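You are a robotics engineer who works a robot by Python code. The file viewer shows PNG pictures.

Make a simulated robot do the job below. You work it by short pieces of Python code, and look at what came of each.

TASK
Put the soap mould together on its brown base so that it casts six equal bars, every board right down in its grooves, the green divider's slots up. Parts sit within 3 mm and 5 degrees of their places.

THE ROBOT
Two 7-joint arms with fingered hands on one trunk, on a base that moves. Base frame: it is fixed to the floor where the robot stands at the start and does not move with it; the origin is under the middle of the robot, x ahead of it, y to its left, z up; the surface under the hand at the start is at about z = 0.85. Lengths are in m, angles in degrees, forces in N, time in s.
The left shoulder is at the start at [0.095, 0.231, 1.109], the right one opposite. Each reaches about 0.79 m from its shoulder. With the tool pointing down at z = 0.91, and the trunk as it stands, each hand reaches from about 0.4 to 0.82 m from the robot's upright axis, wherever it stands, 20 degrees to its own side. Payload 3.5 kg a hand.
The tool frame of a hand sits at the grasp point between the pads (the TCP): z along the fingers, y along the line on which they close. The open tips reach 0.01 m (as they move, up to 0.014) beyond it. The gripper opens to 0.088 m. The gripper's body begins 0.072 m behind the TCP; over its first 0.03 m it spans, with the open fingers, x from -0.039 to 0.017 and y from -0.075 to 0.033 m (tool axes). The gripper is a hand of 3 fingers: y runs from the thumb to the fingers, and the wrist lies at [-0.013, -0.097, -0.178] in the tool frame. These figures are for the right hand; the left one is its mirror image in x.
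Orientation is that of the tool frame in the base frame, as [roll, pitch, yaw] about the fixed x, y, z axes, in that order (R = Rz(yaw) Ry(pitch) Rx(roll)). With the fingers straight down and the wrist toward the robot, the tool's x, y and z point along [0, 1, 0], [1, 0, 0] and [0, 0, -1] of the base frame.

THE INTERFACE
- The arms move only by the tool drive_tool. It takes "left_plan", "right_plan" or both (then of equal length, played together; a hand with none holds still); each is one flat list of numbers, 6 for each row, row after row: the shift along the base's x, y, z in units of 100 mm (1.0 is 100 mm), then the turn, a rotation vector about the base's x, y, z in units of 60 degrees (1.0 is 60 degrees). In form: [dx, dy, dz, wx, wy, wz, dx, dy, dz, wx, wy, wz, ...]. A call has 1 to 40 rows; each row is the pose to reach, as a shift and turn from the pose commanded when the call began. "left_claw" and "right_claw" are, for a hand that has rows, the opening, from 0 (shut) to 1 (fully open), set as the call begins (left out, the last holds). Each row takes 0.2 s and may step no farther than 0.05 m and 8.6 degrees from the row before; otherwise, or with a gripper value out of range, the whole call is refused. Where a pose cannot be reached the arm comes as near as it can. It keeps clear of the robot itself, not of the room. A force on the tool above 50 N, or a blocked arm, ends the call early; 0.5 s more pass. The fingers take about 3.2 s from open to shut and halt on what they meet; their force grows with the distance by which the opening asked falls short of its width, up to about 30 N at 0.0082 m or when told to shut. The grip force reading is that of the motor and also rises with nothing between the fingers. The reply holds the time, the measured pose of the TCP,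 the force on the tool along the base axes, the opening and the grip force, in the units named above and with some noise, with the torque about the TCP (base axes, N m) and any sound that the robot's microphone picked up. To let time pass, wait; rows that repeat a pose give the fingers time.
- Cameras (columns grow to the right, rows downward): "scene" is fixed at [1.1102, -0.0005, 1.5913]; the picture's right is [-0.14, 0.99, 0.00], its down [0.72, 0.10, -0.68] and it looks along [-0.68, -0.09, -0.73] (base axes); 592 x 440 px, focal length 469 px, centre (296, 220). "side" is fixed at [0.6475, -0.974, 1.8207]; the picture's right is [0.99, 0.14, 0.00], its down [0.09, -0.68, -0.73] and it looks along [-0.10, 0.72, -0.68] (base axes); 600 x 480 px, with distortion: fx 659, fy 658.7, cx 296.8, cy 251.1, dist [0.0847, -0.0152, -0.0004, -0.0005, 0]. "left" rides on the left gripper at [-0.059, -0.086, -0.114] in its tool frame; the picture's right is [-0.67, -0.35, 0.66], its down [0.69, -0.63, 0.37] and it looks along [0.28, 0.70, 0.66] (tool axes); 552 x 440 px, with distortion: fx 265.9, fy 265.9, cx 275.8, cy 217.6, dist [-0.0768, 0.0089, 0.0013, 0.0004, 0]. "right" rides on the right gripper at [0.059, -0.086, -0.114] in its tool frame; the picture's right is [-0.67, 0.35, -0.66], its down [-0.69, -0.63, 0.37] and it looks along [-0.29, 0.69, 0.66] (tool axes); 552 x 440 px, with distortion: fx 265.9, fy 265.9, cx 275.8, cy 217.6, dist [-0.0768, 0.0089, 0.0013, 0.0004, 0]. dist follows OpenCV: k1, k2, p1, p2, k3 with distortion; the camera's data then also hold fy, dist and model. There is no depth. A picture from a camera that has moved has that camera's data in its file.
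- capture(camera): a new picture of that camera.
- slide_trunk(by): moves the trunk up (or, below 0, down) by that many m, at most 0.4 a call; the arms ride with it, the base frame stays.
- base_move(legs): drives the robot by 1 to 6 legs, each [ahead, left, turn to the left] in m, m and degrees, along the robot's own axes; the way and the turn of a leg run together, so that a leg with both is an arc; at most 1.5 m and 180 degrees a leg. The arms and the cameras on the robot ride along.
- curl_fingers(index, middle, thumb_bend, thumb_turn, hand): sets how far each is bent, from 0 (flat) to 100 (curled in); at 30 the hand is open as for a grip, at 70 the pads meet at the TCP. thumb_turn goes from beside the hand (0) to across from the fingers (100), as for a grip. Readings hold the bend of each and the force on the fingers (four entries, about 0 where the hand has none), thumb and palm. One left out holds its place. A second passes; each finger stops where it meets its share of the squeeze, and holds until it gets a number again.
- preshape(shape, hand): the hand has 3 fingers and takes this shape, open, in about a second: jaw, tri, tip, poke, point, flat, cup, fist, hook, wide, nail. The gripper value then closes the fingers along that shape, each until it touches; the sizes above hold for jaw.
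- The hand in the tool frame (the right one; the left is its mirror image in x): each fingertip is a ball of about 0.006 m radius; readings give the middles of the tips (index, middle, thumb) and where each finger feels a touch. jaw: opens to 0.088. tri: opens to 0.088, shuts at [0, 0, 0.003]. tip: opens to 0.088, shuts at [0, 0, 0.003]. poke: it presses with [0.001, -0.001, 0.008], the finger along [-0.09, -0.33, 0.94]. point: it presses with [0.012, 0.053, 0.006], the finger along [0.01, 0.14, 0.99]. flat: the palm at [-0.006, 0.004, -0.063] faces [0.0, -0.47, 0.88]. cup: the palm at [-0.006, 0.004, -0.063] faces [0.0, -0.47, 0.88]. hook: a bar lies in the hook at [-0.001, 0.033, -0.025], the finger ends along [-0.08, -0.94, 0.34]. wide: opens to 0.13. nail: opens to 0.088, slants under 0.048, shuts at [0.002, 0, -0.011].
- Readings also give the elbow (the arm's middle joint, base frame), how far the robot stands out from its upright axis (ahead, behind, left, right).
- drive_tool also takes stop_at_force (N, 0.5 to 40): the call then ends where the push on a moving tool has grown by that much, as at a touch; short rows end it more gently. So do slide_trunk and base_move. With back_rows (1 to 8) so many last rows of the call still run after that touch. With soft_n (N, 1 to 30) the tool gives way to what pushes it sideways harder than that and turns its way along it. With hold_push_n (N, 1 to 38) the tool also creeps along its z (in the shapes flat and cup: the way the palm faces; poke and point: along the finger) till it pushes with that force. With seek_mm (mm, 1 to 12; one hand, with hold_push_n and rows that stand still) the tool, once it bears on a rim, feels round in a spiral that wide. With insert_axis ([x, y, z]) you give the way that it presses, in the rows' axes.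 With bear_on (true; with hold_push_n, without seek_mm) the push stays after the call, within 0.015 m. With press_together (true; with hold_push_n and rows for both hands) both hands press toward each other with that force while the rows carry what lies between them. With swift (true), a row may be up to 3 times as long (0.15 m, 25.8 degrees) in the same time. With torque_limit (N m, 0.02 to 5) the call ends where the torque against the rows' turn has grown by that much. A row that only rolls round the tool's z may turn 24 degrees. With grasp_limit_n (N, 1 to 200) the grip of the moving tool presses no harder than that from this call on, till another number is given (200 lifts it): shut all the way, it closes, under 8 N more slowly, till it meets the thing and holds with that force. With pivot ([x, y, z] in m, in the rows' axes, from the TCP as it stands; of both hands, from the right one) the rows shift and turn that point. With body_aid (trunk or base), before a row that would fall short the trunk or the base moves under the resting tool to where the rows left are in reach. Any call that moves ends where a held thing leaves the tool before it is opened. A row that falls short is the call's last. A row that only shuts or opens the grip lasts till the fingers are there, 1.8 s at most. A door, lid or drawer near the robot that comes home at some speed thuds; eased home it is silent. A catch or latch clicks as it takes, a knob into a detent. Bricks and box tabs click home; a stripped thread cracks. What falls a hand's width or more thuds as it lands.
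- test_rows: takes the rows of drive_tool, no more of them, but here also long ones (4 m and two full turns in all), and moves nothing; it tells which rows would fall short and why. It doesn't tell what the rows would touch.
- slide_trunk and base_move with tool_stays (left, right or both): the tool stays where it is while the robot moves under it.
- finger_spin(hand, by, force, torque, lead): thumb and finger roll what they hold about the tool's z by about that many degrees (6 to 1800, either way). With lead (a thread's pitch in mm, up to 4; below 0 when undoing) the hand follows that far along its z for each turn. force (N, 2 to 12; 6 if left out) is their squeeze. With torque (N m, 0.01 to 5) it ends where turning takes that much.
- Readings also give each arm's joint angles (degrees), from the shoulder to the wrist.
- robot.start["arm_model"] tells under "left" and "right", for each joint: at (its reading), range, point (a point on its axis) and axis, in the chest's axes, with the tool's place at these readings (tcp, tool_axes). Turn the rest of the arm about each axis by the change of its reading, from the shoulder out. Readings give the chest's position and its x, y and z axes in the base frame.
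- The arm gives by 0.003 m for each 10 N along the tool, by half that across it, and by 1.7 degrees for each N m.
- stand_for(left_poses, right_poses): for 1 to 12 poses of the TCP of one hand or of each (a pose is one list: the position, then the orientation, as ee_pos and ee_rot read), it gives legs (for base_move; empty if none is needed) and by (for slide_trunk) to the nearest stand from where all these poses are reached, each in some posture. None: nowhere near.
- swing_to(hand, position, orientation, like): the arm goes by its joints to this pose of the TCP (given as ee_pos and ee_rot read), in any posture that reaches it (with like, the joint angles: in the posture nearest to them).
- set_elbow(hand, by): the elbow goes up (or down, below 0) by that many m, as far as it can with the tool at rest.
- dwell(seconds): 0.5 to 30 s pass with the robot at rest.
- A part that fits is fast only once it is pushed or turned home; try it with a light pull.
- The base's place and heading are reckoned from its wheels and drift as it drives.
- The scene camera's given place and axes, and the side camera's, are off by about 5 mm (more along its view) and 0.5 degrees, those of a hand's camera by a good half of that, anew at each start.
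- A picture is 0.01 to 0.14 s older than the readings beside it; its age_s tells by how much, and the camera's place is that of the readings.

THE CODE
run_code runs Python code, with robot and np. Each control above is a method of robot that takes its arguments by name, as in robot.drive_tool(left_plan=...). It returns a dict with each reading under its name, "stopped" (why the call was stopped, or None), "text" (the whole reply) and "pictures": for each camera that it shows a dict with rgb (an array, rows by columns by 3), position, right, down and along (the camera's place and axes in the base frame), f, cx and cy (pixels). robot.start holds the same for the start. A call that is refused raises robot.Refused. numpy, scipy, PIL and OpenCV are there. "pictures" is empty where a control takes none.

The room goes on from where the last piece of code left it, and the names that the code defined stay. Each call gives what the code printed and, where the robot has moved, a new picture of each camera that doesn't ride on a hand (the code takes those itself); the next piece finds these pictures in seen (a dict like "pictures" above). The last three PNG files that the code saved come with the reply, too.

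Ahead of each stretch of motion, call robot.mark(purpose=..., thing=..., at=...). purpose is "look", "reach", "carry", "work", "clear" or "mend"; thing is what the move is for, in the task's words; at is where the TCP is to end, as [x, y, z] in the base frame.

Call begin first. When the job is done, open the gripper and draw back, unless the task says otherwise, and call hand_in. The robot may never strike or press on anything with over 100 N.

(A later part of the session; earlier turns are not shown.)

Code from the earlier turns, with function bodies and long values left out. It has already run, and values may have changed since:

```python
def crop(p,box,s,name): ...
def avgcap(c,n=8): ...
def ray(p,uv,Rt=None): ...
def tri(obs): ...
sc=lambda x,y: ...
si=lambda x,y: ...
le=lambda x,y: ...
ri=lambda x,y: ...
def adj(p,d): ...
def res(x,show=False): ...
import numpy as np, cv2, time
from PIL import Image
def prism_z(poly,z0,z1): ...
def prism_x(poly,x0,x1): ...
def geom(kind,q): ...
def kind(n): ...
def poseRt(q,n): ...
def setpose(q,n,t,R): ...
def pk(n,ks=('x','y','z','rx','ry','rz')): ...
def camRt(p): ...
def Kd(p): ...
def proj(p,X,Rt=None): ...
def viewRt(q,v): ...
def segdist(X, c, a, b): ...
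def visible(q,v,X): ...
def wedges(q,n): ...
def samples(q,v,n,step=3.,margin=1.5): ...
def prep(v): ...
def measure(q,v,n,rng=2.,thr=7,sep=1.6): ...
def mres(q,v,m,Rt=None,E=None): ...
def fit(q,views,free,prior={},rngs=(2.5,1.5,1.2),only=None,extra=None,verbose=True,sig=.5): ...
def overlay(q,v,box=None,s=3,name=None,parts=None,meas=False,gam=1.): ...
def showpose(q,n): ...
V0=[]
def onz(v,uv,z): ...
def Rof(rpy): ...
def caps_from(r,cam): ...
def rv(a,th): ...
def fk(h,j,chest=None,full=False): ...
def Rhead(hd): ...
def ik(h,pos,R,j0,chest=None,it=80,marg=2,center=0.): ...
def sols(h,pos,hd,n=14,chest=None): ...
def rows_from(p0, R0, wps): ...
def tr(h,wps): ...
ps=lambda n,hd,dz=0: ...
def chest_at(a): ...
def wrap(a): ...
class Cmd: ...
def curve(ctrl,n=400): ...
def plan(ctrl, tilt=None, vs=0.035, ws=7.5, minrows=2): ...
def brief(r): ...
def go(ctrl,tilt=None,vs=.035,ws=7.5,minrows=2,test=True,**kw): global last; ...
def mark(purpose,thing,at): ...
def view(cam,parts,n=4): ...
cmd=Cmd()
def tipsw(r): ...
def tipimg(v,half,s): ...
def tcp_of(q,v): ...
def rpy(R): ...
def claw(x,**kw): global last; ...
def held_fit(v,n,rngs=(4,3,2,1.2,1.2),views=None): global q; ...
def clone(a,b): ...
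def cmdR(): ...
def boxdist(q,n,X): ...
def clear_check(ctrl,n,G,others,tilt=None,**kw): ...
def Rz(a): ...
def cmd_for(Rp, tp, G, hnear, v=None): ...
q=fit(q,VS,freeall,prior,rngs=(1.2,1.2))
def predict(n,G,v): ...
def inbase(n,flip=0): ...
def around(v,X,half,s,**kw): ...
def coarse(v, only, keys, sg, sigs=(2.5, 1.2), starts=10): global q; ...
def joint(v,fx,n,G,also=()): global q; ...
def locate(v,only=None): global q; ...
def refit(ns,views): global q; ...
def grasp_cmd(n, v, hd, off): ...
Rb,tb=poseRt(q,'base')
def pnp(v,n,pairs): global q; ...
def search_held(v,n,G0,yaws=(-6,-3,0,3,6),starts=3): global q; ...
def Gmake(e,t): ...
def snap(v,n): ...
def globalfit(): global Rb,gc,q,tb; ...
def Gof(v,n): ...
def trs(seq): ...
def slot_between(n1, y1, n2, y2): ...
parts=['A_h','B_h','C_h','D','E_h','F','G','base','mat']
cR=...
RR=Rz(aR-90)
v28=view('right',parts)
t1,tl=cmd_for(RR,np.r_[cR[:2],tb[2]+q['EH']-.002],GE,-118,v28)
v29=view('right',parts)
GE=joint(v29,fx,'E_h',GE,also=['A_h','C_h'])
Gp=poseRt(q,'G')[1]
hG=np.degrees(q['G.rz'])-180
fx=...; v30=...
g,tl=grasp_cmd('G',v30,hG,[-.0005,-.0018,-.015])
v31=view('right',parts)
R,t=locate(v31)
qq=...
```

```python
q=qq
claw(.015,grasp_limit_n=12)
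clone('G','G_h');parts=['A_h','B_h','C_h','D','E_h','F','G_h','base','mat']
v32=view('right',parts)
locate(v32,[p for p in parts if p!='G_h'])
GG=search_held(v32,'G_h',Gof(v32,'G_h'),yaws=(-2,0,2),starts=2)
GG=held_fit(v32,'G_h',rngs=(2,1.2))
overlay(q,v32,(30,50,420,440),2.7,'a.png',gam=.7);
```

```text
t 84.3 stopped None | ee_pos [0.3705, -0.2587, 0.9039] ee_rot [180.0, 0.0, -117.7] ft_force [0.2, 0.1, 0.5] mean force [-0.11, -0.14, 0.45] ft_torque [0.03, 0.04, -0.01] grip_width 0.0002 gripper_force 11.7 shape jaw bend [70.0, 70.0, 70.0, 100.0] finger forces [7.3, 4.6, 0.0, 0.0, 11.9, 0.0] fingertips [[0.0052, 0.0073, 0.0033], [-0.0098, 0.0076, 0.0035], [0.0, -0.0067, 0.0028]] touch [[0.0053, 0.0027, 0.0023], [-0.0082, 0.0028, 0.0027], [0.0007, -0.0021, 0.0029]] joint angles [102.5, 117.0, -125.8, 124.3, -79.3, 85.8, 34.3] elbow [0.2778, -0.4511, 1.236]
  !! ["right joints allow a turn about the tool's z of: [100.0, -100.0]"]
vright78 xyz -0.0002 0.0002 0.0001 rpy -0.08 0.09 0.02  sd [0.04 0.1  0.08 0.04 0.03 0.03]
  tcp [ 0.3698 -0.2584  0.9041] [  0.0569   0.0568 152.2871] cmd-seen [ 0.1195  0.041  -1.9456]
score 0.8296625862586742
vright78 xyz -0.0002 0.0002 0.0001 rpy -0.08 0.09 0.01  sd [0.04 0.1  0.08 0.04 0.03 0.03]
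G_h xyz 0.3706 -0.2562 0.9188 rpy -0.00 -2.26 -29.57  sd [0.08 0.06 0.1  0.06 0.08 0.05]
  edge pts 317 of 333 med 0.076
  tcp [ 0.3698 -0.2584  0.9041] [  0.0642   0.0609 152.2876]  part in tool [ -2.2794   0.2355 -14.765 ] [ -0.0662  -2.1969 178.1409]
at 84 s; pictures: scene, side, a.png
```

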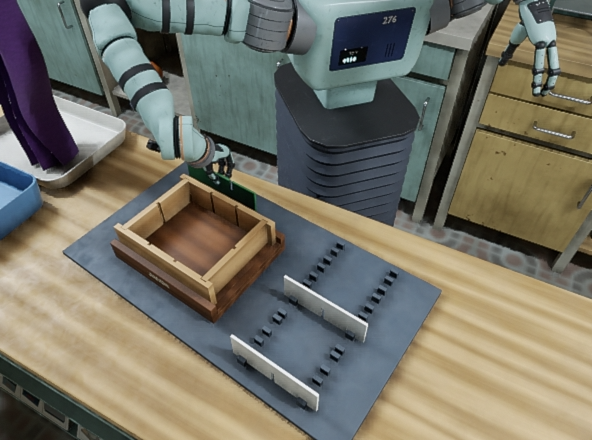

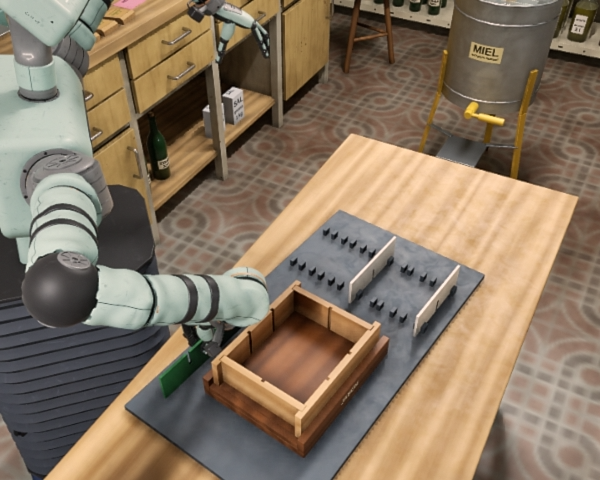

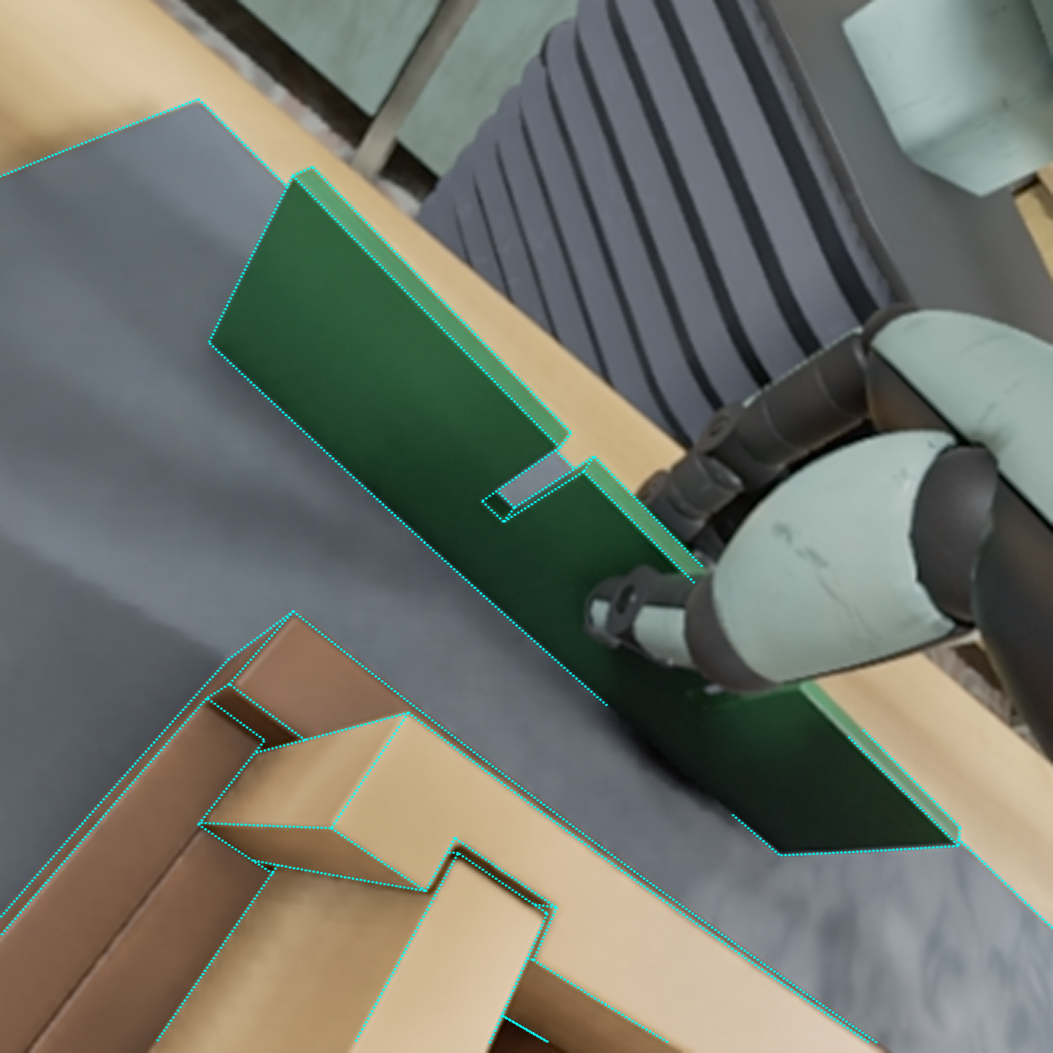

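```python
cG,aG=slot_between('B_h',0,'E_h',0)
RG=Rz(aG-90)
tgt,tl=cmd_for(RG,cG+[0,0,q['GH']+.010],GG,-208,v32);print(tgt,np.degrees(tl))
ctrl=[(*cmd.p[:2],cmd.p[2]+.08,cmd.h),(*cmd.p[:2],1.02,cmd.h),(*tgt[:2],1.02,tgt[3]),tgt]
clear_check(ctrl,'G',GG,['A_h','B_h','C_h','E_h','base'],tilt=tl)
mark('carry','green divider',cG+[0,0,-.015])
if go(ctrl,tilt=tl,vs=.028):
    v33=view('right',parts);fx=[view('scene',parts),view('side',parts)]
    GG=search_held(v33,'G_h',GG,yaws=(-2,0,2),starts=3)
    GG=joint(v33,fx,'G_h',GG,also=['B_h','E_h'])
    cG,aG=slot_between('B_h',0,'E_h',0)
    overlay(q,v33,(0,0,470,440),2.6,'a.png',gam=.7);
```

```text
gap 200.1 ends in base [array([-0.4, 99.9, 56.1]), array([  -0. , -100.2,   56.1])]
(np.float64(0.54253497234402), np.float64(-0.26043973081599026), np.float64(0.9953423323542073), np.float64(-206.24017316765548)) [-2.4372 -0.1678 -0.0036]
clearance mm {'A_h': 78, 'B_h': 8, 'C_h': 32, 'E_h': 8, 'base': 42}
rows 12 cmd [ 0.5425 -0.2604  0.9953] -206.24 [-2.4372 -0.1678 -0.0036]
t 87.1 stopped None | ee_pos [0.5441, -0.2606, 0.9988] ee_rot [177.2, 0.0, -116.2] ft_force [0.0, 0.4, -0.7] ft_torque [-0.02, 0.0, -0.01] grip_width 0.0008 gripper_force 12.2 shape jaw bend [70.0, 70.0, 70.0, 100.0] finger forces [7.3, 4.7, 0.0, 0.0, 12.0, 0.0] fingertips [[0.0052, 0.0073, 0.0033], [-0.0105, 0.0063, 0.0031], [0.0, -0.0063, 0.0024]] touch [[0.0047, 0.0039, 0.003], [-0.0097, 0.0026, 0.003], [-0.0002, -0.0015, 0.0031]] joint angles [101.1, 94.6, -110.4, 79.7, -81.5, 123.7, 5.0] elbow [0.3763, -0.3823, 1.2476]
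  !! ["right joints allow a turn about the tool's z of: [120.0, -230.0]"]
score 0.7600147763891643
hand cam only:
  G_h in base: top [ -1.    0.7 122.1] bottom [-1.3 -0.5 66.5] ends [ 0.1 98.3 64.4] [ -2.7 -99.3  68.7] rpy [-1.26  0.29 -0.8 ]
vright79 xyz 0.0004 -0.0002 -0.0001 rpy 0.07 0.04 -0.01  sd [0.12 0.08 0.04 0.02 0.03 0.02]
fixed cams only: [0.43, 0.55, 0.77]
  G_h in base: top [ -1.    0.9 122.6] bottom [-1.4 -0.5 67. ] ends [ 0.3 98.3 64.6] [ -3.  -99.3  69.5] rpy [-1.41  0.38 -0.97]
joint:
  G_h in base: top [ -1.1   0.6 122.1] bottom [-1.4 -0.5 66.6] ends [ 0.1 98.3 64.5] [ -2.8 -99.4  68.7] rpy [-1.22  0.24 -0.85]
vright79 xyz 0.0005 -0.0003 -0.0001 rpy 0.05 0.02 -0.01  sd [0.13 0.13 0.05 0.03 0.03 0.02]
G_h xyz 0.5433 -0.2575 1.0125 rpy -1.22 0.24 -29.04  sd [0.13 0.1  0.14 0.08 0.09 0.06]
  B_h in base: top [ -0.4 100.7  56.2] bottom [ -0.5 100.8   0.6] ends [-84.1 100.5   0.7] [ 83.2 101.1   0.4] rpy [ 0.1  -0.09 90.22]
  E_h in base: top [   0.6 -101.    56. ] bottom [   0.5 -101.     0.4] ends [  84.2 -100.9    0.4] [ -83.1 -101.1    0.5] rpy [ -0.06   0.02 -89.95]
  res [('right', 'B_h', 108, 0.21), ('right', 'E_h', 162, 0.11), ('right', 'G_h', 306, 0.12), ('right', 'base', 66, 0.16), ('scene', 'B_h', 73, 0.13), ('scene', 'E_h', 33, 0.08), ('scene', 'G_h', 65, 0.09), ('scene', 'base', 204, 0.13), ('side', 'B_h', 24, 0.1), ('side', 'E_h', 85, 0.09), ('side', 'G_h', 68, 0.24), ('side', 'base', 236, 0.3)]
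  tcp [ 0.5417 -0.2599  0.9978] [ -2.7431   0.0654 153.7199]  part in tool [ -2.8321   0.3338 -14.6792] [ -1.1534  -2.5064 177.2368]
gap 200.1 ends in base [array([-0.4, 99.9, 56.1]), array([   0.6, -100.2,   56. ])]
at 87 s; pictures: scene, side, a.png
```

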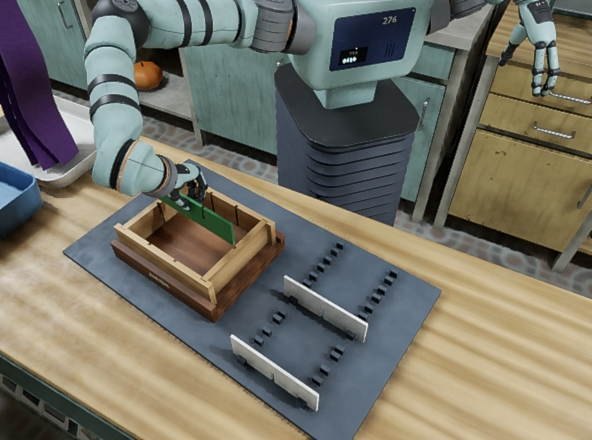

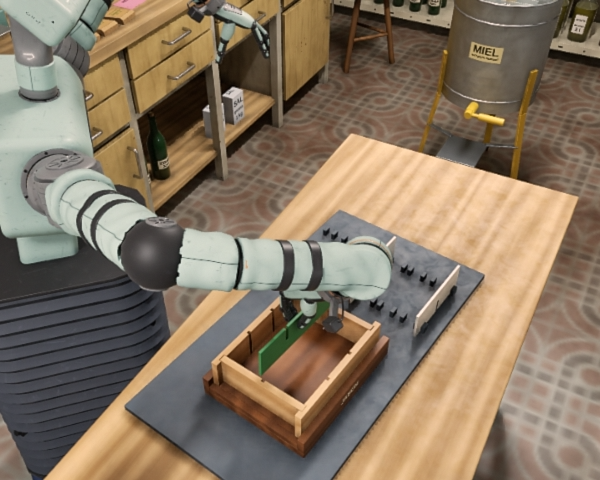

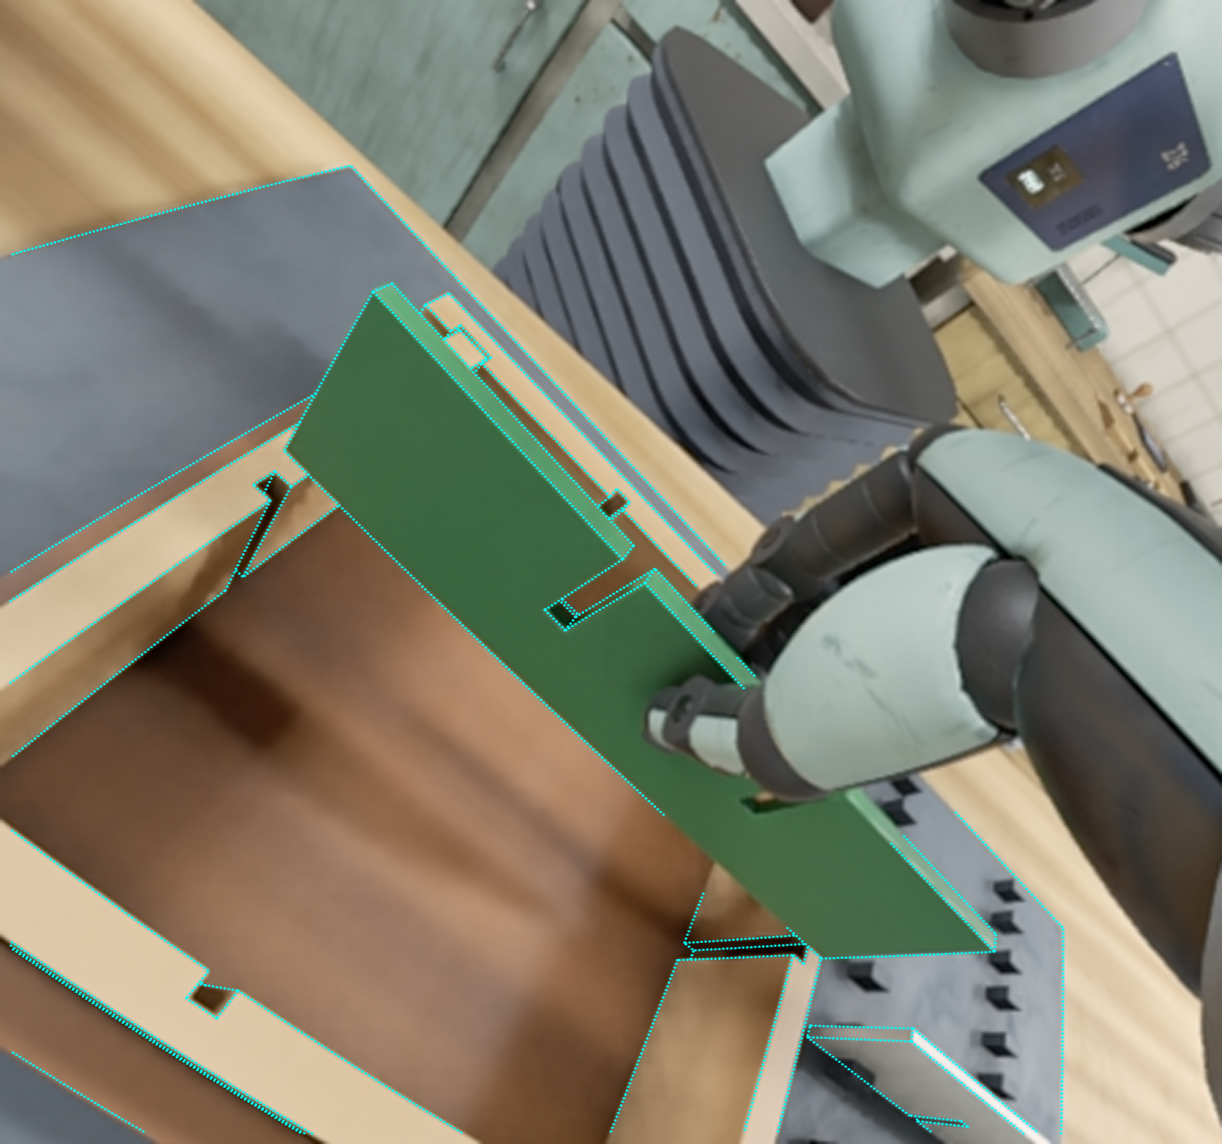

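```python
RG=Rz(aG-90)
t1,tl=cmd_for(RG,cG+[0,0,q['GH']+.002],GG,-208,v33)
go([t1],tilt=tl,vs=.006)
v34=view('right',parts);fx=[view('scene',parts),view('side',parts)]
GG=joint(v34,fx,'G_h',GG,also=['B_h','E_h'])
cG,aG=slot_between('B_h',0,'E_h',0)
def ends_img(v,n,L,H,name,half=32,s=10):
    R,t=poseRt(q,n)
    Image.fromarray(np.vstack([np.hstack([around(v,t+R@[0,k*L/2,-H],half,s,gam=.7,parts=pp) for k in(-1,1)]) for pp in ([],None)])).save(name)
ends_img(v34,'G_h',q['GL'],q['GH'],'a.png',28,9)
```

```text
rows 3 cmd [ 0.5435 -0.2615  0.9868] -205.12 [-2.1411 -1.375  -0.0257]
t 87.9 stopped None | ee_pos [0.5432, -0.2615, 0.9887] ee_rot [177.9, 1.2, -115.0] ft_force [-0.1, -0.8, -0.7] ft_torque [0.01, -0.01, 0.0] grip_width 0.0008 gripper_force 12.1 shape jaw bend [70.0, 70.0, 70.0, 100.0] finger forces [7.2, 4.8, 0.0, 0.0, 11.9, 0.0] fingertips [[0.0052, 0.0073, 0.0033], [-0.0105, 0.0063, 0.0031], [0.0, -0.0063, 0.0024]] touch [[0.0043, 0.003, 0.0022], [-0.0093, 0.0025, 0.0035], [-0.0003, -0.0021, 0.0031]] joint angles [99.8, 94.8, -110.2, 80.2, -80.7, 121.3, 4.2] elbow [0.3723, -0.3832, 1.2446]
  !! ["right joints allow a turn about the tool's z of: [120.0, -220.0]"]
hand cam only:
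  G_h in base: top [  0.1  -0.5 112.9] bottom [ 0.4 -0.7 57.4] ends [-0.3 98.2 57.1] [  1.  -99.5  57.7] rpy [-0.16 -0.25  0.39]
vright82 xyz -0.0001 0.0004 0.0004 rpy 0.08 0.09 0.11  sd [0.11 0.07 0.04 0.02 0.03 0.01]
fixed cams only: [0.42, 0.56, 0.78]
  G_h in base: top [ -0.   -0.2 113.3] bottom [ 0.2 -0.5 57.8] ends [-0.  98.3 57.2] [  0.3 -99.4  58.3] rpy [-0.34 -0.2   0.1 ]
joint:
  G_h in base: top [  0.   -0.6 112.8] bottom [ 0.3 -0.7 57.3] ends [-0.3 98.2 57.1] [  0.9 -99.5  57.5] rpy [-0.13 -0.27  0.35]
vright82 xyz -0.0000 0.0004 0.0004 rpy 0.08 0.09 0.11  sd [0.13 0.13 0.05 0.03 0.03 0.02]
G_h xyz 0.5437 -0.2591 1.0033 rpy -0.13 -0.27 -27.85  sd [0.12 0.1  0.14 0.07 0.09 0.06]
  B_h in base: top [ -0.3 100.7  56.1] bottom [ -0.4 100.7   0.5] ends [-84.1 100.4   0.7] [ 83.2 101.1   0.4] rpy [ 0.11 -0.04 90.26]
  E_h in base: top [   0.7 -101.    56. ] bottom [   0.7 -101.     0.4] ends [  84.3 -101.     0.3] [ -83.  -101.1    0.5] rpy [ -0.04   0.02 -89.97]
  res [('right', 'B_h', 106, 0.22), ('right', 'E_h', 170, 0.12), ('right', 'G_h', 322, 0.11), ('right', 'base', 74, 0.17), ('scene', 'B_h', 68, 0.12), ('scene', 'E_h', 25, 0.09), ('scene', 'G_h', 69, 0.08), ('scene', 'base', 212, 0.14), ('side', 'B_h', 16, 0.11), ('side', 'E_h', 85, 0.1), ('side', 'G_h', 68, 0.33), ('side', 'base', 241, 0.3)]
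  tcp [ 0.5424 -0.2613  0.9885] [ -2.1445   1.183  154.8891]  part in tool [ -2.8483   0.245  -14.7622] [ -1.2051  -2.464  177.2665]
gap 200.1 ends in base [array([-0.3, 99.9, 56.1]), array([   0.7, -100.2,   56. ])]
at 88 s; pictures: scene, side, a.png
```

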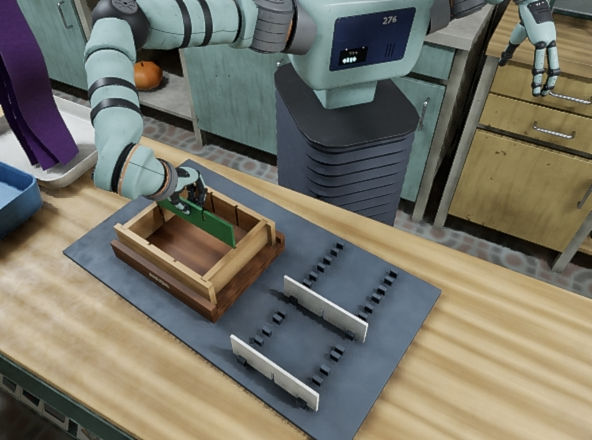

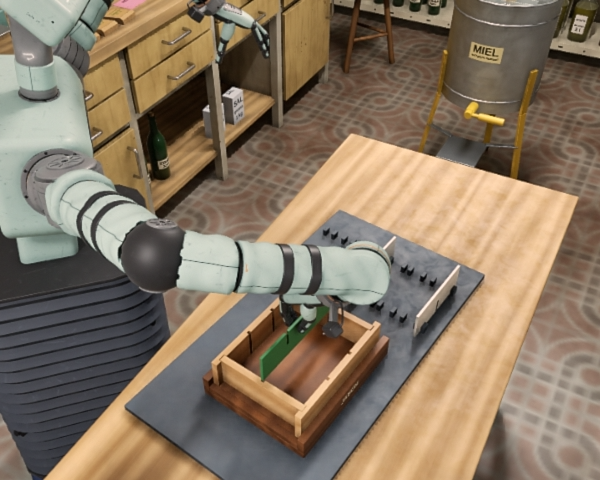

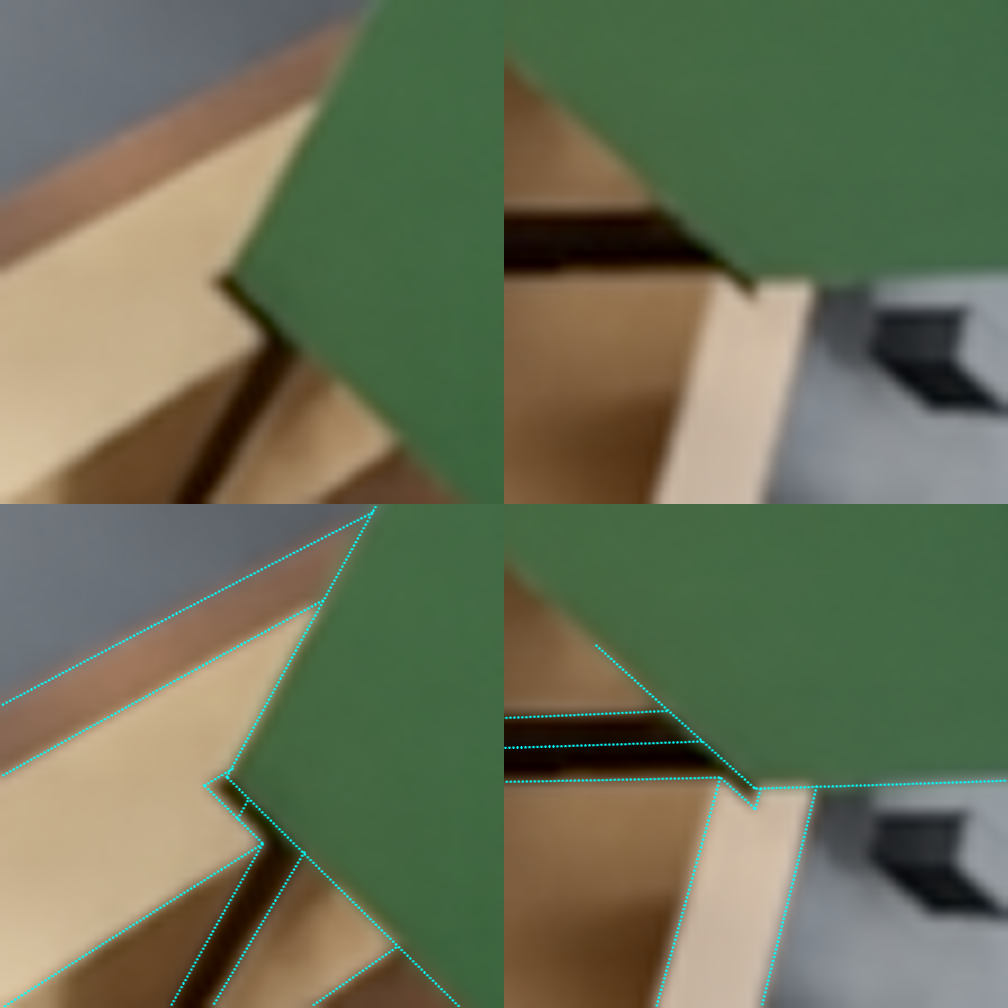

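```python
RG=Rz(aG-90)
t0,tl=cmd_for(RG,cG+[0,0,q['GH']+.0005],GG,-208,v34)
t1,tl=cmd_for(RG,cG+[0,0,q['GH']-.008],GG,-208,v34)
go([t0,t0,t1],vs=.004,stop_at_force=4)
v35=view('right',parts);fx=[view('scene',parts),view('side',parts)]
GG=joint(v35,fx,'G_h',GG)
```

```text
rows 4 cmd [ 0.5438 -0.2612  0.9776] -205.18 [-2.1411 -1.375  -0.0257]
t 89.1 stopped None | ee_pos [0.5428, -0.2615, 0.9766] ee_rot [178.0, 1.2, -115.1] ft_force [0.8, -0.2, -0.5] ft_torque [0.01, -0.02, 0.0] grip_width 0.0008 gripper_force 12.2 shape jaw bend [70.0, 70.0, 70.0, 100.0] finger forces [7.3, 4.7, 0.0, 0.1, 11.9, 0.0] fingertips [[0.0052, 0.0073, 0.0033], [-0.0105, 0.0063, 0.0031], [0.0, -0.0063, 0.0024]] touch [[0.0051, 0.0028, 0.0029], [-0.0101, 0.0031, 0.0035], [0.0001, -0.0018, 0.0026]] joint angles [98.2, 94.3, -110.1, 80.4, -79.5, 119.0, 4.7] elbow [0.3758, -0.3837, 1.2399]
  !! ["right joints allow a turn about the tool's z of: [120.0, -230.0]"]
hand cam only:
  G_h in base: top [ -0.3  -0.6 102.1] bottom [ 0.  -0.7 46.6] ends [-0.8 98.2 46.3] [  0.9 -99.5  46.8] rpy [-0.13 -0.35  0.48]
vright85 xyz 0.0011 0.0011 0.0009 rpy 0.06 0.14 0.09  sd [0.1  0.07 0.04 0.02 0.03 0.02]
fixed cams only: [0.45, 0.57, 0.82]
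  G_h in base: top [  0.1  -0.5 102.8] bottom [ 0.5 -0.7 47.2] ends [-0.3 98.1 46.9] [  1.2 -99.6  47.6] rpy [-0.22 -0.36  0.41]
joint:
  G_h in base: top [ -0.3  -0.6 102.1] bottom [ 0.1 -0.7 46.6] ends [-0.8 98.2 46.4] [  0.9 -99.5  46.8] rpy [-0.13 -0.35  0.48]
vright85 xyz 0.0011 0.0011 0.0009 rpy 0.06 0.14 0.09  sd [0.1  0.07 0.04 0.02 0.03 0.02]
G_h xyz 0.5434 -0.2590 0.9926 rpy -0.13 -0.35 -27.72  sd [0.1  0.08 0.12 0.07 0.08 0.05]
  res [('right', 'G_h', 306, 0.1), ('right', 'base', 79, 0.15), ('scene', 'G_h', 61, 0.09), ('scene', 'base', 215, 0.13), ('side', 'G_h', 64, 0.1), ('side', 'base', 244, 0.3)]
  tcp [ 0.542  -0.2611  0.9776] [ -2.0369   1.2378 154.9876]  part in tool [ -2.8544   0.1511 -14.854 ] [ -1.2691  -2.4403 177.3029]
at 89 s; pictures: scene, side
```

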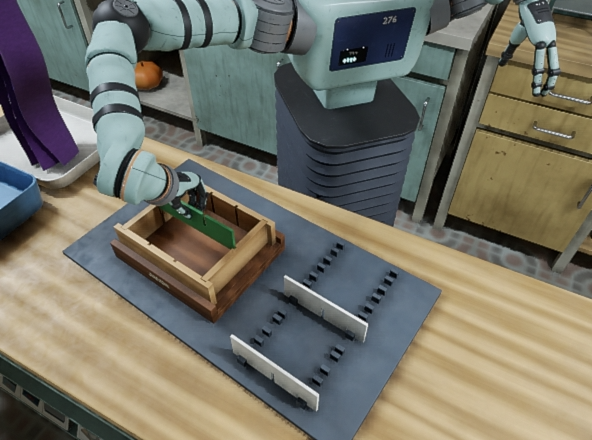

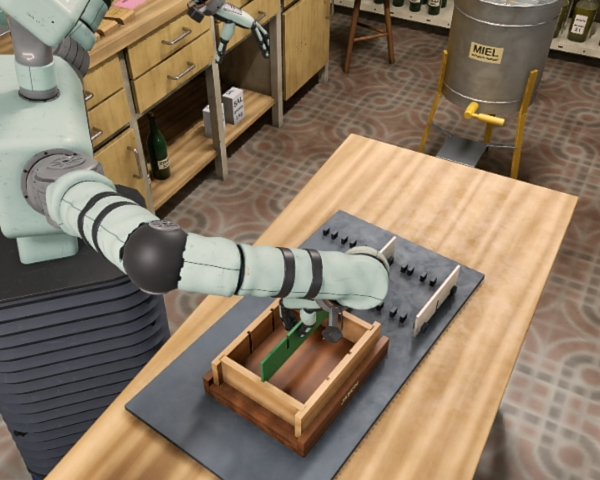

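```python
RG=Rb@Rz(.2)
t1,tl=cmd_for(RG,tb+Rb@[.0001,-.00045,q['GH']-.0015],GG,-208,v35)
go([t1],vs=.005,stop_at_force=7)
v36=view('right',parts);fx=[view('scene',parts),view('side',parts)]
GG=joint(v36,fx,'G_h',GG,also=['A_h','C_h','B_h','E_h'])
overlay(q,v36,(0,0,470,440),2.6,'a.png',gam=.7);
```

```text
rows 12 cmd [ 0.5441 -0.2612  0.9295] -205.47 [-2.1411 -1.375  -0.0257]
t 91.8 stopped None | ee_pos [0.5437, -0.2616, 0.931] ee_rot [177.7, 1.3, -115.5] ft_force [-0.2, 0.5, 0.0] ft_torque [0.02, -0.04, 0.02] grip_width 0.0004 gripper_force 12.4 shape jaw bend [70.0, 70.0, 70.0, 100.0] finger forces [7.8, 4.6, 0.0, 0.0, 11.6, 0.0] fingertips [[0.0046, 0.0056, 0.0027], [-0.0105, 0.0063, 0.0031], [-0.0003, -0.0059, 0.0026]] touch [[0.0037, 0.0029, 0.0025], [-0.0093, 0.0018, 0.0024], [-0.0004, -0.0021, 0.0028]] joint angles [91.3, 91.4, -109.8, 78.9, -74.4, 110.8, 5.7] elbow [0.3908, -0.3781, 1.2265]
  !! ["right joints allow a turn about the tool's z of: [100.0, -230.0]"]
hand cam only:
  G_h in base: top [ 1.2  0.1 55.8] bottom [ 0.6 -0.1  0.3] ends [ 0.2 98.8 -0.1] [  1.  -98.9   0.7] rpy [-0.22  0.62  0.25]
vright88 xyz 0.0011 0.0009 0.0018 rpy 0.08 0.08 -0.03  sd [0.07 0.04 0.02 0.02 0.02 0.01]
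fixed cams only: [0.72, 1.24, 1.58]
  G_h in base: top [ 1.3  0.1 56.5] bottom [ 0.7 -0.2  0.9] ends [ 0.4 98.7  0.5] [  1.  -99.    1.4] rpy [-0.26  0.58  0.17]
joint:
  G_h in base: top [ 1.   0.4 55.9] bottom [0.5 0.2 0.4] ends [ 0.2 99.  -0. ] [  0.9 -98.7   0.7] rpy [-0.22  0.48  0.2 ]
vright88 xyz 0.0017 0.0007 0.0020 rpy -0.03 -0.03 -0.04  sd [0.18 0.2  0.07 0.04 0.04 0.02]
G_h xyz 0.5450 -0.2587 0.9463 rpy -0.22 0.48 -28.00  sd [0.19 0.2  0.27 0.19 0.15 0.18]
  A_h in base: top [85.5  0.3 55.2] bottom [ 85.7   0.7 -12.2] ends [ 85.9 118.9 -11.5] [  85.5 -117.6  -12.8] rpy [ 0.32 -0.17 -0.1 ]
  C_h in base: top [-85.7  -0.2  56.1] bottom [-85.9  -0.2 -11.2] ends [ -85.7 -118.5  -11.2] [-86.1 118.1 -11.3] rpy [   0.02   -0.18 -179.91]
  B_h in base: top [  0.8 100.9  56.1] bottom [  0.9 100.6   0.5] ends [-82.7 100.2   0.3] [ 84.6 101.    0.8] rpy [-0.16  0.31 90.27]
  E_h in base: top [   0.3 -101.    55.6] bottom [   0.2 -100.9    0. ] ends [  83.9 -101.    -0.1] [ -83.4 -100.9    0.2] rpy [ -0.08   0.07 -90.05]
  res [('right', 'A_h', 108, 0.04), ('right', 'B_h', 111, 0.18), ('right', 'C_h', 147, 0.05), ('right', 'E_h', 211, 0.13), ('right', 'G_h', 243, 0.1), ('right', 'base', 42, 0.19), ('scene', 'A_h', 58, 0.04), ('scene', 'B_h', 66, 0.05), ('scene', 'C_h', 85, 0.07), ('scene', 'E_h', 2, 0.11), ('scene', 'G_h', 35, 0.07), ('scene', 'base', 204, 0.12), ('side', 'A_h', 66, 0.05), ('side', 'C_h', 58, 0.06), ('side', 'E_h', 84, 0.09), ('side', 'G_h', 41, 0.12), ('side', 'base', 229, 0.3)]
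  tcp [ 0.543  -0.2609  0.9315] [ -2.1166   1.1555 154.4427]  part in tool [ -3.1027  -0.3806 -14.8397] [ -1.2817  -1.6852 177.5509]
at 92 s; pictures: scene, side, a.png
```

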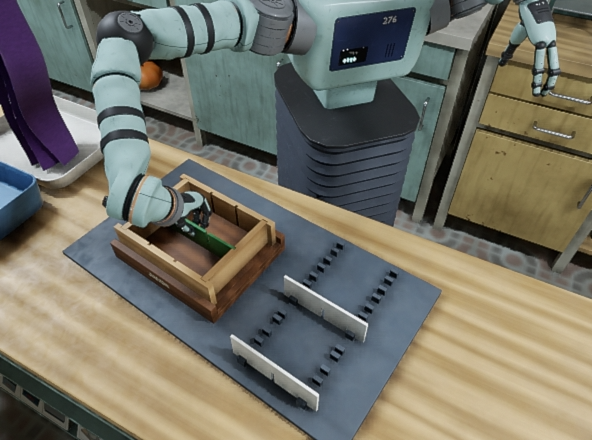

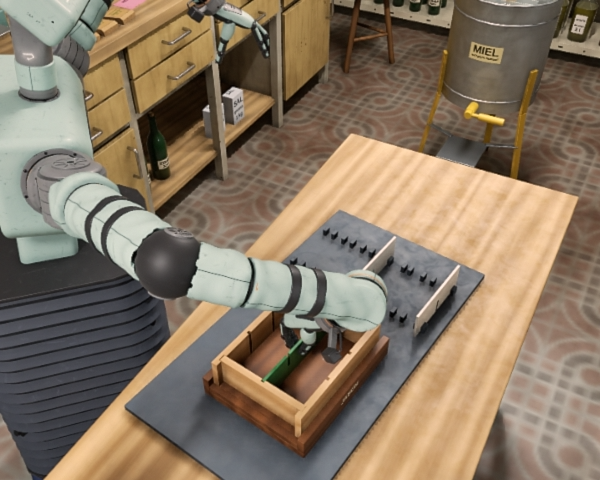

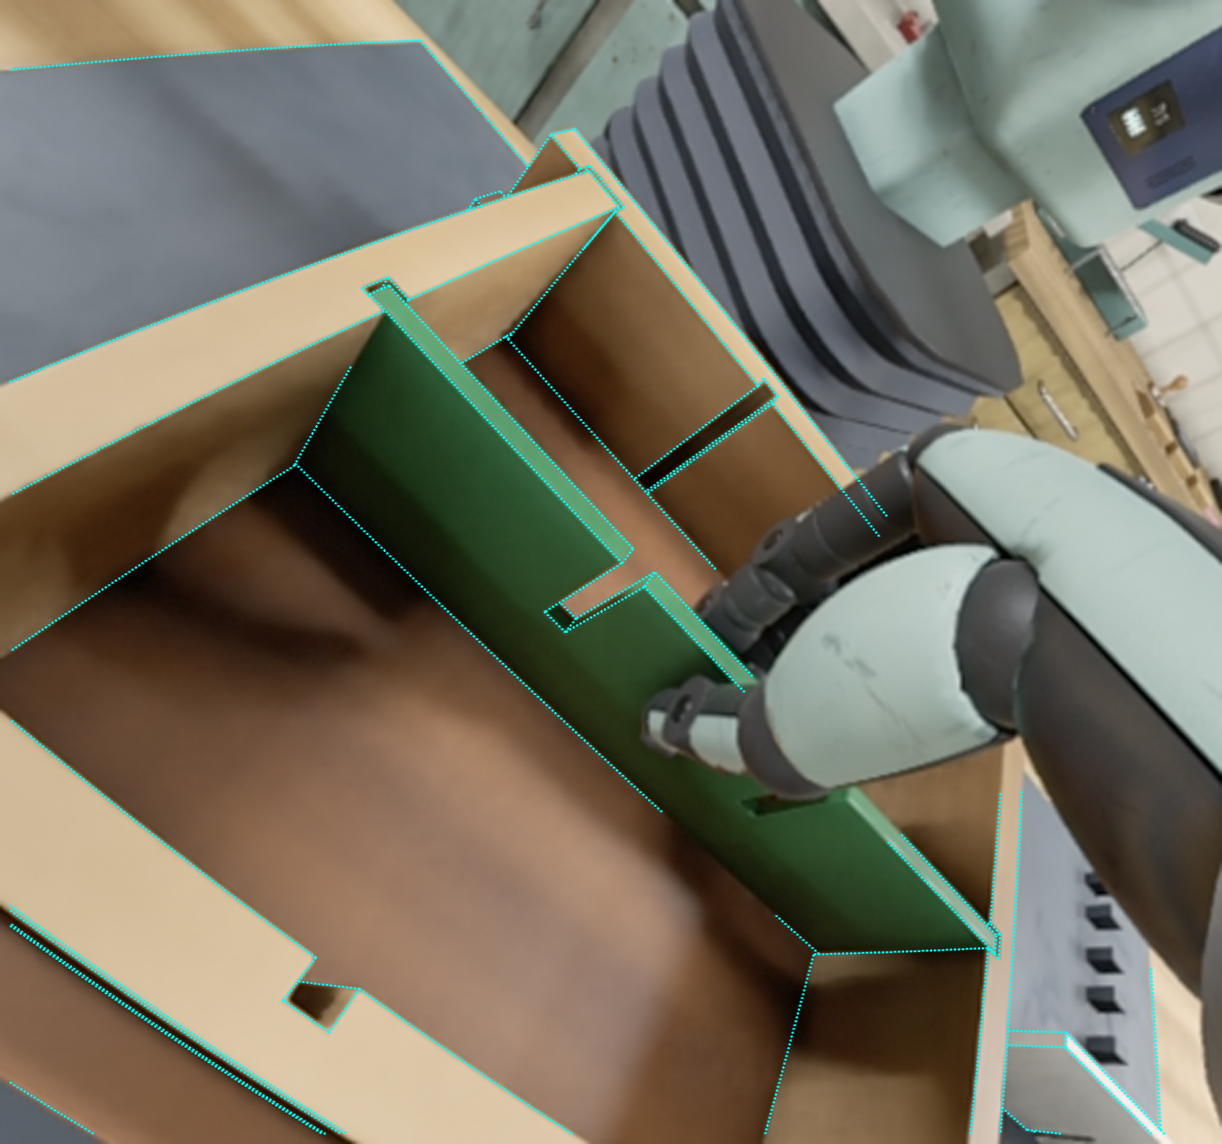

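```python
mark('clear','green divider',cmd.p+[0,0,.05])
claw(.21)
Dp=poseRt(q,'D')[1];Fp=poseRt(q,'F')[1]
uu=Rb[:,1];vv=Rb[:,0]
wR=tb+Rb@[-.02,-.0326,.043];wL=tb+Rb@[-.02,.0326,.043]
trs([('mid',-208,.05),(list(Dp+uu*.02-[0,0,.013]),-208),(list(wR),-118)])
trs([('mid',-208,.05),(list(Dp-uu*.024-[0,0,.013]),-208),(list(wR+vv*.044),-118)])
trs([('mid',-208,.05),('endL',-118,.06),(list(Dp-uu*.02-[0,0,.013]),-28),(list(wR),-118),(list(Fp-uu*.02-[0,0,.013]),-28),(list(wL),-118)])
```

```text
t 93.1 stopped None | ee_pos [0.5434, -0.2611, 0.9305] ee_rot [177.7, 1.3, -115.5] ft_force [0.8, -0.7, 0.2] mean force [-0.13, 0.22, 0.02] ft_torque [0.0, 0.02, 0.0] grip_width 0.0197 gripper_force 0.1 shape jaw bend [62.0, 61.0, 61.0, 100.0] finger forces [0.1, 0.0, 0.0, 0.1, 0.0, 0.0] fingertips [[0.0052, 0.0156, 0.0033], [-0.0106, 0.015, 0.0022], [-0.0002, -0.0169, 0.002]] joint angles [91.2, 91.4, -109.7, 79.1, -74.4, 110.6, 5.9] elbow [0.3901, -0.3766, 1.2263]
  !! ["right joints allow a turn about the tool's z of: [100.0, -230.0]"]
[('mid', -208, 0.05), ([np.float64(0.6684887488746052), np.float64(0.012826980986782682), np.float64(0.9052546970055243)], -208), ([np.float64(0.5109321395755648), np.float64(-0.2778742832321881), np.float64(0.933446083914199)], -118)] 
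   right hand would fall short: row 2, 3, 4, 5 (row 2: the arm is stretched; short by 0.037 m and 0.0 degrees; another posture of the arm reaches the last pose; with body_aid the robot looks for a place from which the rows are in reach)

[('mid', -208, 0.05), ([np.float64(0.6476996715683653), np.float64(-0.025952063157641255), np.float64(0.9052546970055243)], -208), ([np.float64(0.5497111837199887), np.float64(-0.298663360538428), np.float64(0.933446083914199)], -118)] 
   every row is in reach

[('mid', -208, 0.05), ('endL', -118, 0.06), ([np.float64(0.6495895876871143), np.float64(-0.02242669550814817), np.float64(0.9052546970055243)], -28), ([np.float64(0.5109321395755648), np.float64(-0.2778742832321881), np.float64(0.933446083914199)], -118), ([np.float64(0.7760388436788931), np.float64(-0.0905015693621268), np.float64(0.9052240115233879)], -28), ([np.float64(0.5417377723111748), np.float64(-0.22041079054545082), np.float64(0.933446083914199)], -118)] 
   every row is in reach
at 93 s; pictures: scene, side
```

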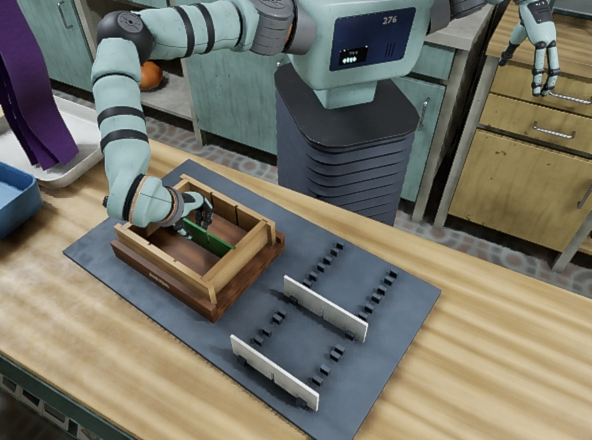

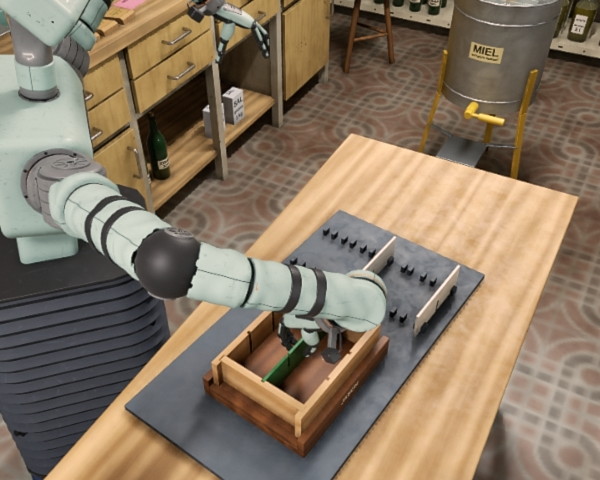

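```python
g0=Dp-uu*.02
mark('reach','first white divider',g0+[0,0,-.013])
m_=(cmd.p[:2]+g0[:2])/2
if go([(*cmd.p[:2],.972,cmd.h),(*cmd.p[:2],.985,cmd.h),(*m_,.985,-125),(*g0[:2],.975,-28.4),(*g0[:2],Dp[2]+.022,-28.4)],tilt=[0,0,0],ws=8):
    v37=view('right',parts);fx=[view('scene',parts),view('side',parts)]
    refit(['A_h','C_h','B_h','E_h','G_h'],fx)
    R,t=locate(v37);print('D in tool',R.T@(Dp-t)*1000)
    overlay(q,v37,None,2,'a.png');
```

```text
rows 26 cmd [ 0.6496 -0.0224  0.9403] -28.4 [0. 0. 0.]
t 98.8 stopped None | ee_pos [0.6486, -0.0222, 0.942] ee_rot [-179.8, -0.1, 61.8] ft_force [-0.2, -0.8, 1.1] ft_torque [0.01, -0.03, 0.02] grip_width 0.0202 gripper_force 0.0 shape jaw bend [62.0, 62.0, 60.0, 100.0] finger forces [0.1, 0.1, 0.0, 0.0, 0.1, 0.0] fingertips [[0.0052, 0.0156, 0.0033], [-0.0091, 0.0148, 0.0026], [-0.0002, -0.0169, 0.002]] joint angles [111.8, 59.3, -118.5, 95.7, -131.4, 82.7, -86.0] elbow [0.4492, -0.2136, 1.2692]
  !! ["right joints allow a turn about the tool's z of: [100.0, -70.0]"]
  A_h in base: top [85.7 -0.2 55.7] bottom [ 85.6  -0.2 -11.7] ends [ 85.5 118.1 -11.7] [  85.7 -118.5  -11.7] rpy [0.   0.11 0.04]
  C_h in base: top [-85.7  -0.5  56. ] bottom [-85.8  -0.5 -11.4] ends [ -85.5 -118.8  -11.3] [-86.1 117.8 -11.4] rpy [   0.04   -0.06 -179.86]
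  B_h in base: top [  1.1 100.8  56. ] bottom [  1.1 100.6   0.4] ends [-82.6 100.5   0.4] [ 84.7 100.8   0.5] rpy [-0.01  0.19 90.11]
  E_h in base: top [   1.6 -101.1   56. ] bottom [   1.7 -100.7    0.4] ends [  85.3 -100.6    0.5] [ -82.  -100.9    0.3] rpy [  0.07   0.34 -89.9 ]
  G_h in base: top [ 0.5  0.3 55. ] bottom [ 0.5 -0.1 -0.6] ends [ 0.1 98.8 -1.3] [  1.  -98.9   0.2] rpy [-0.45  0.01  0.26]
vright91 xyz 0.0010 0.0005 0.0007 rpy 0.03 -0.11 0.06  sd [0.2  0.15 0.08 0.03 0.04 0.02]
  tcp [ 0.649  -0.0219  0.9416] [  0.2387  -0.2315 -28.1904] cmd-seen [ 0.5826 -0.5028 -1.31  ]
D in tool [19.7377  0.8502 23.3866]
at 99 s; pictures: scene, side, a.png
```

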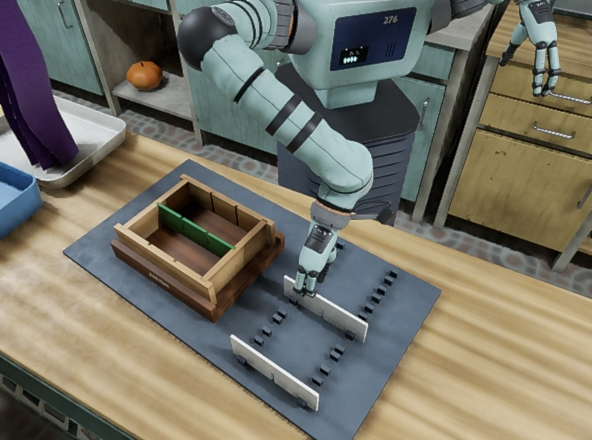

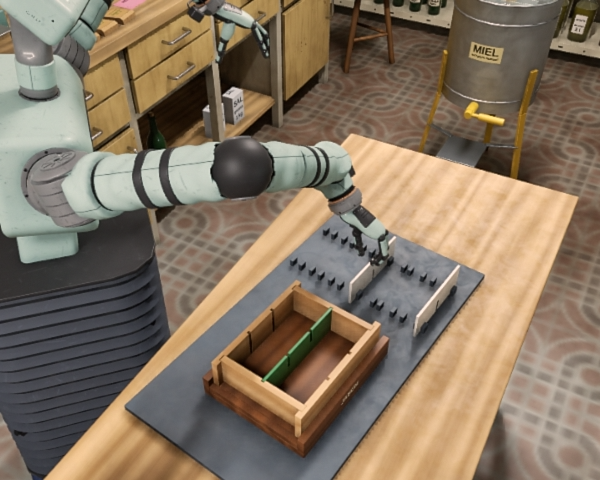

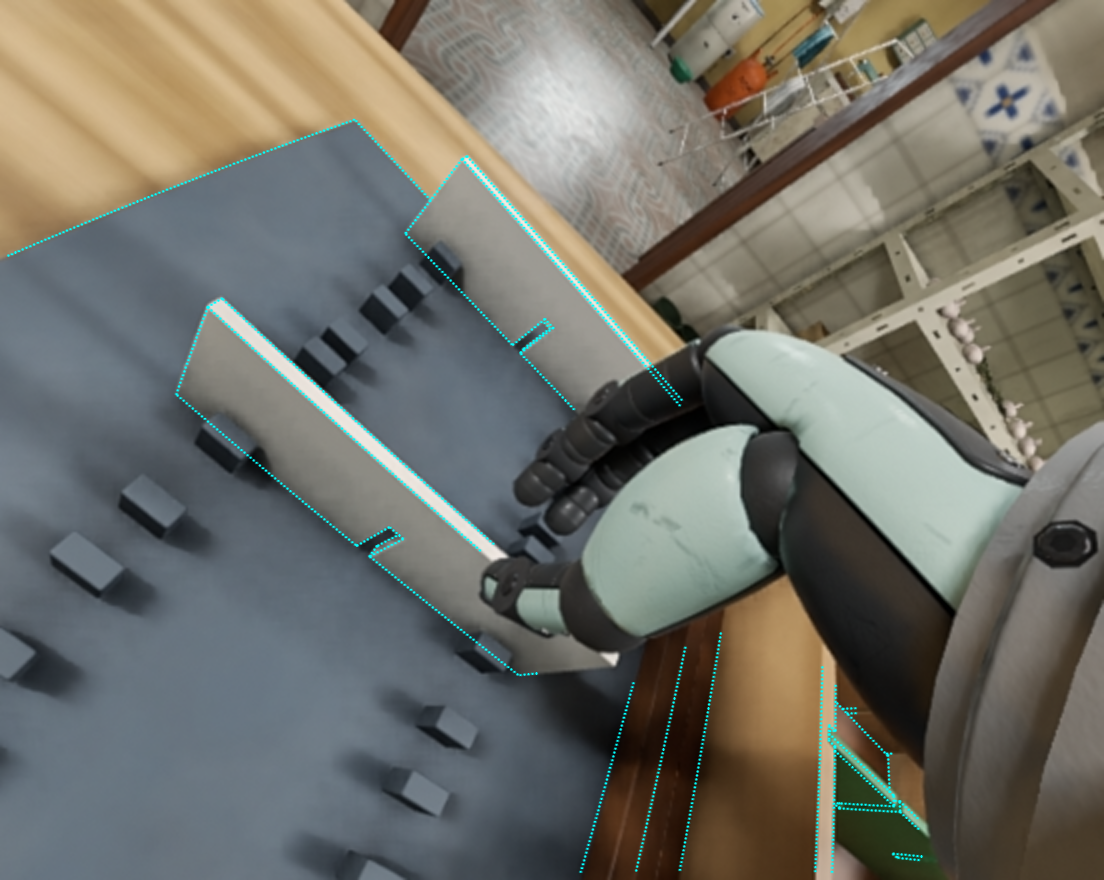

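```python
g,tl=grasp_cmd('D',v37,np.degrees(q['D.rz']),[.0205,-.0006,-.013])
go([(*g[:2],.930,g[3]),g],tilt=tl,vs=.010)
claw(.015,grasp_limit_n=12)
clone('D','D_h');parts=['A_h','B_h','C_h','D_h','E_h','F','G_h','base','mat']
v38=view('right',parts)
locate(v38,[p for p in parts if p!='D_h'])
GD=search_held(v38,'D_h',Gof(v38,'D_h'),yaws=(0,),starts=2)
GD=held_fit(v38,'D_h',rngs=(2,1.2))
overlay(q,v38,(30,50,420,440),3,'a.png');
```

```text
rows 6 cmd [ 0.6504 -0.0236  0.9039] -28.61 [-0.2395 -0.2306 -0.0005]
t 101.2 stopped None | ee_pos [0.6502, -0.0244, 0.9058] ee_rot [179.8, 0.5, 61.6] ft_force [-0.3, -0.4, 0.3] ft_torque [0.02, 0.02, 0.06] grip_width 0.0202 gripper_force 0.0 shape jaw bend [62.0, 62.0, 60.0, 100.0] finger forces [0.0, 0.0, 0.0, 0.0, 0.1, 0.0] fingertips [[0.0052, 0.0156, 0.0033], [-0.0091, 0.0148, 0.0026], [-0.0002, -0.0169, 0.002]] joint angles [107.3, 56.9, -118.9, 93.7, -133.6, 80.4, -82.7] elbow [0.4567, -0.2068, 1.2456]
  !! ["right joints allow a turn about the tool's z of: [90.0, -70.0]"]
t 102.5 stopped None | ee_pos [0.65, -0.0244, 0.9058] ee_rot [179.8, 0.5, 61.6] ft_force [-0.5, 0.9, 0.6] mean force [0.01, -0.07, 0.11] ft_torque [0.01, -0.04, 0.03] grip_width 0.0 gripper_force 12.3 shape jaw bend [70.0, 70.0, 69.0, 100.0] finger forces [5.4, 3.0, 0.0, 0.0, 8.2, 0.0] fingertips [[0.0046, 0.0046, 0.003], [-0.0099, 0.0051, 0.0036], [-0.0005, -0.0078, 0.0031]] touch [[0.0054, 0.0006, 0.0028], [-0.0089, 0.0005, 0.0021], [0.0002, -0.0042, 0.0042]] joint angles [107.3, 56.9, -118.9, 93.6, -133.6, 80.4, -82.7] elbow [0.4567, -0.2068, 1.2456]
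  !! ["right joints allow a turn about the tool's z of: [90.0, -70.0]"]
vright94 xyz 0.0015 0.0001 0.0008 rpy 0.02 -0.04 0.06  sd [0.47 0.49 0.3  0.08 0.1  0.05]
  tcp [ 0.6507 -0.0238  0.9052] [ -0.19     0.4359 -28.3692] cmd-seen [-0.2945  0.2131 -1.2544]
score 0.8183132205648261
vright94 xyz 0.0017 0.0001 0.0009 rpy 0.03 -0.07 0.05  sd [0.51 0.53 0.32 0.08 0.11 0.05]
D_h xyz 0.6586 -0.0043 0.9185 rpy 0.04 0.18 -28.64  sd [0.14 0.12 0.12 0.15 0.11 0.11]
  edge pts 267 of 293 med 0.064
  tcp [ 0.6507 -0.0239  0.9052] [ -0.1729   0.4199 -28.3494]  part in tool [ 20.9342  -2.3839 -13.4753] [ 0.4609  0.3584 -0.2893]
at 102 s; pictures: scene, side, a.png
```

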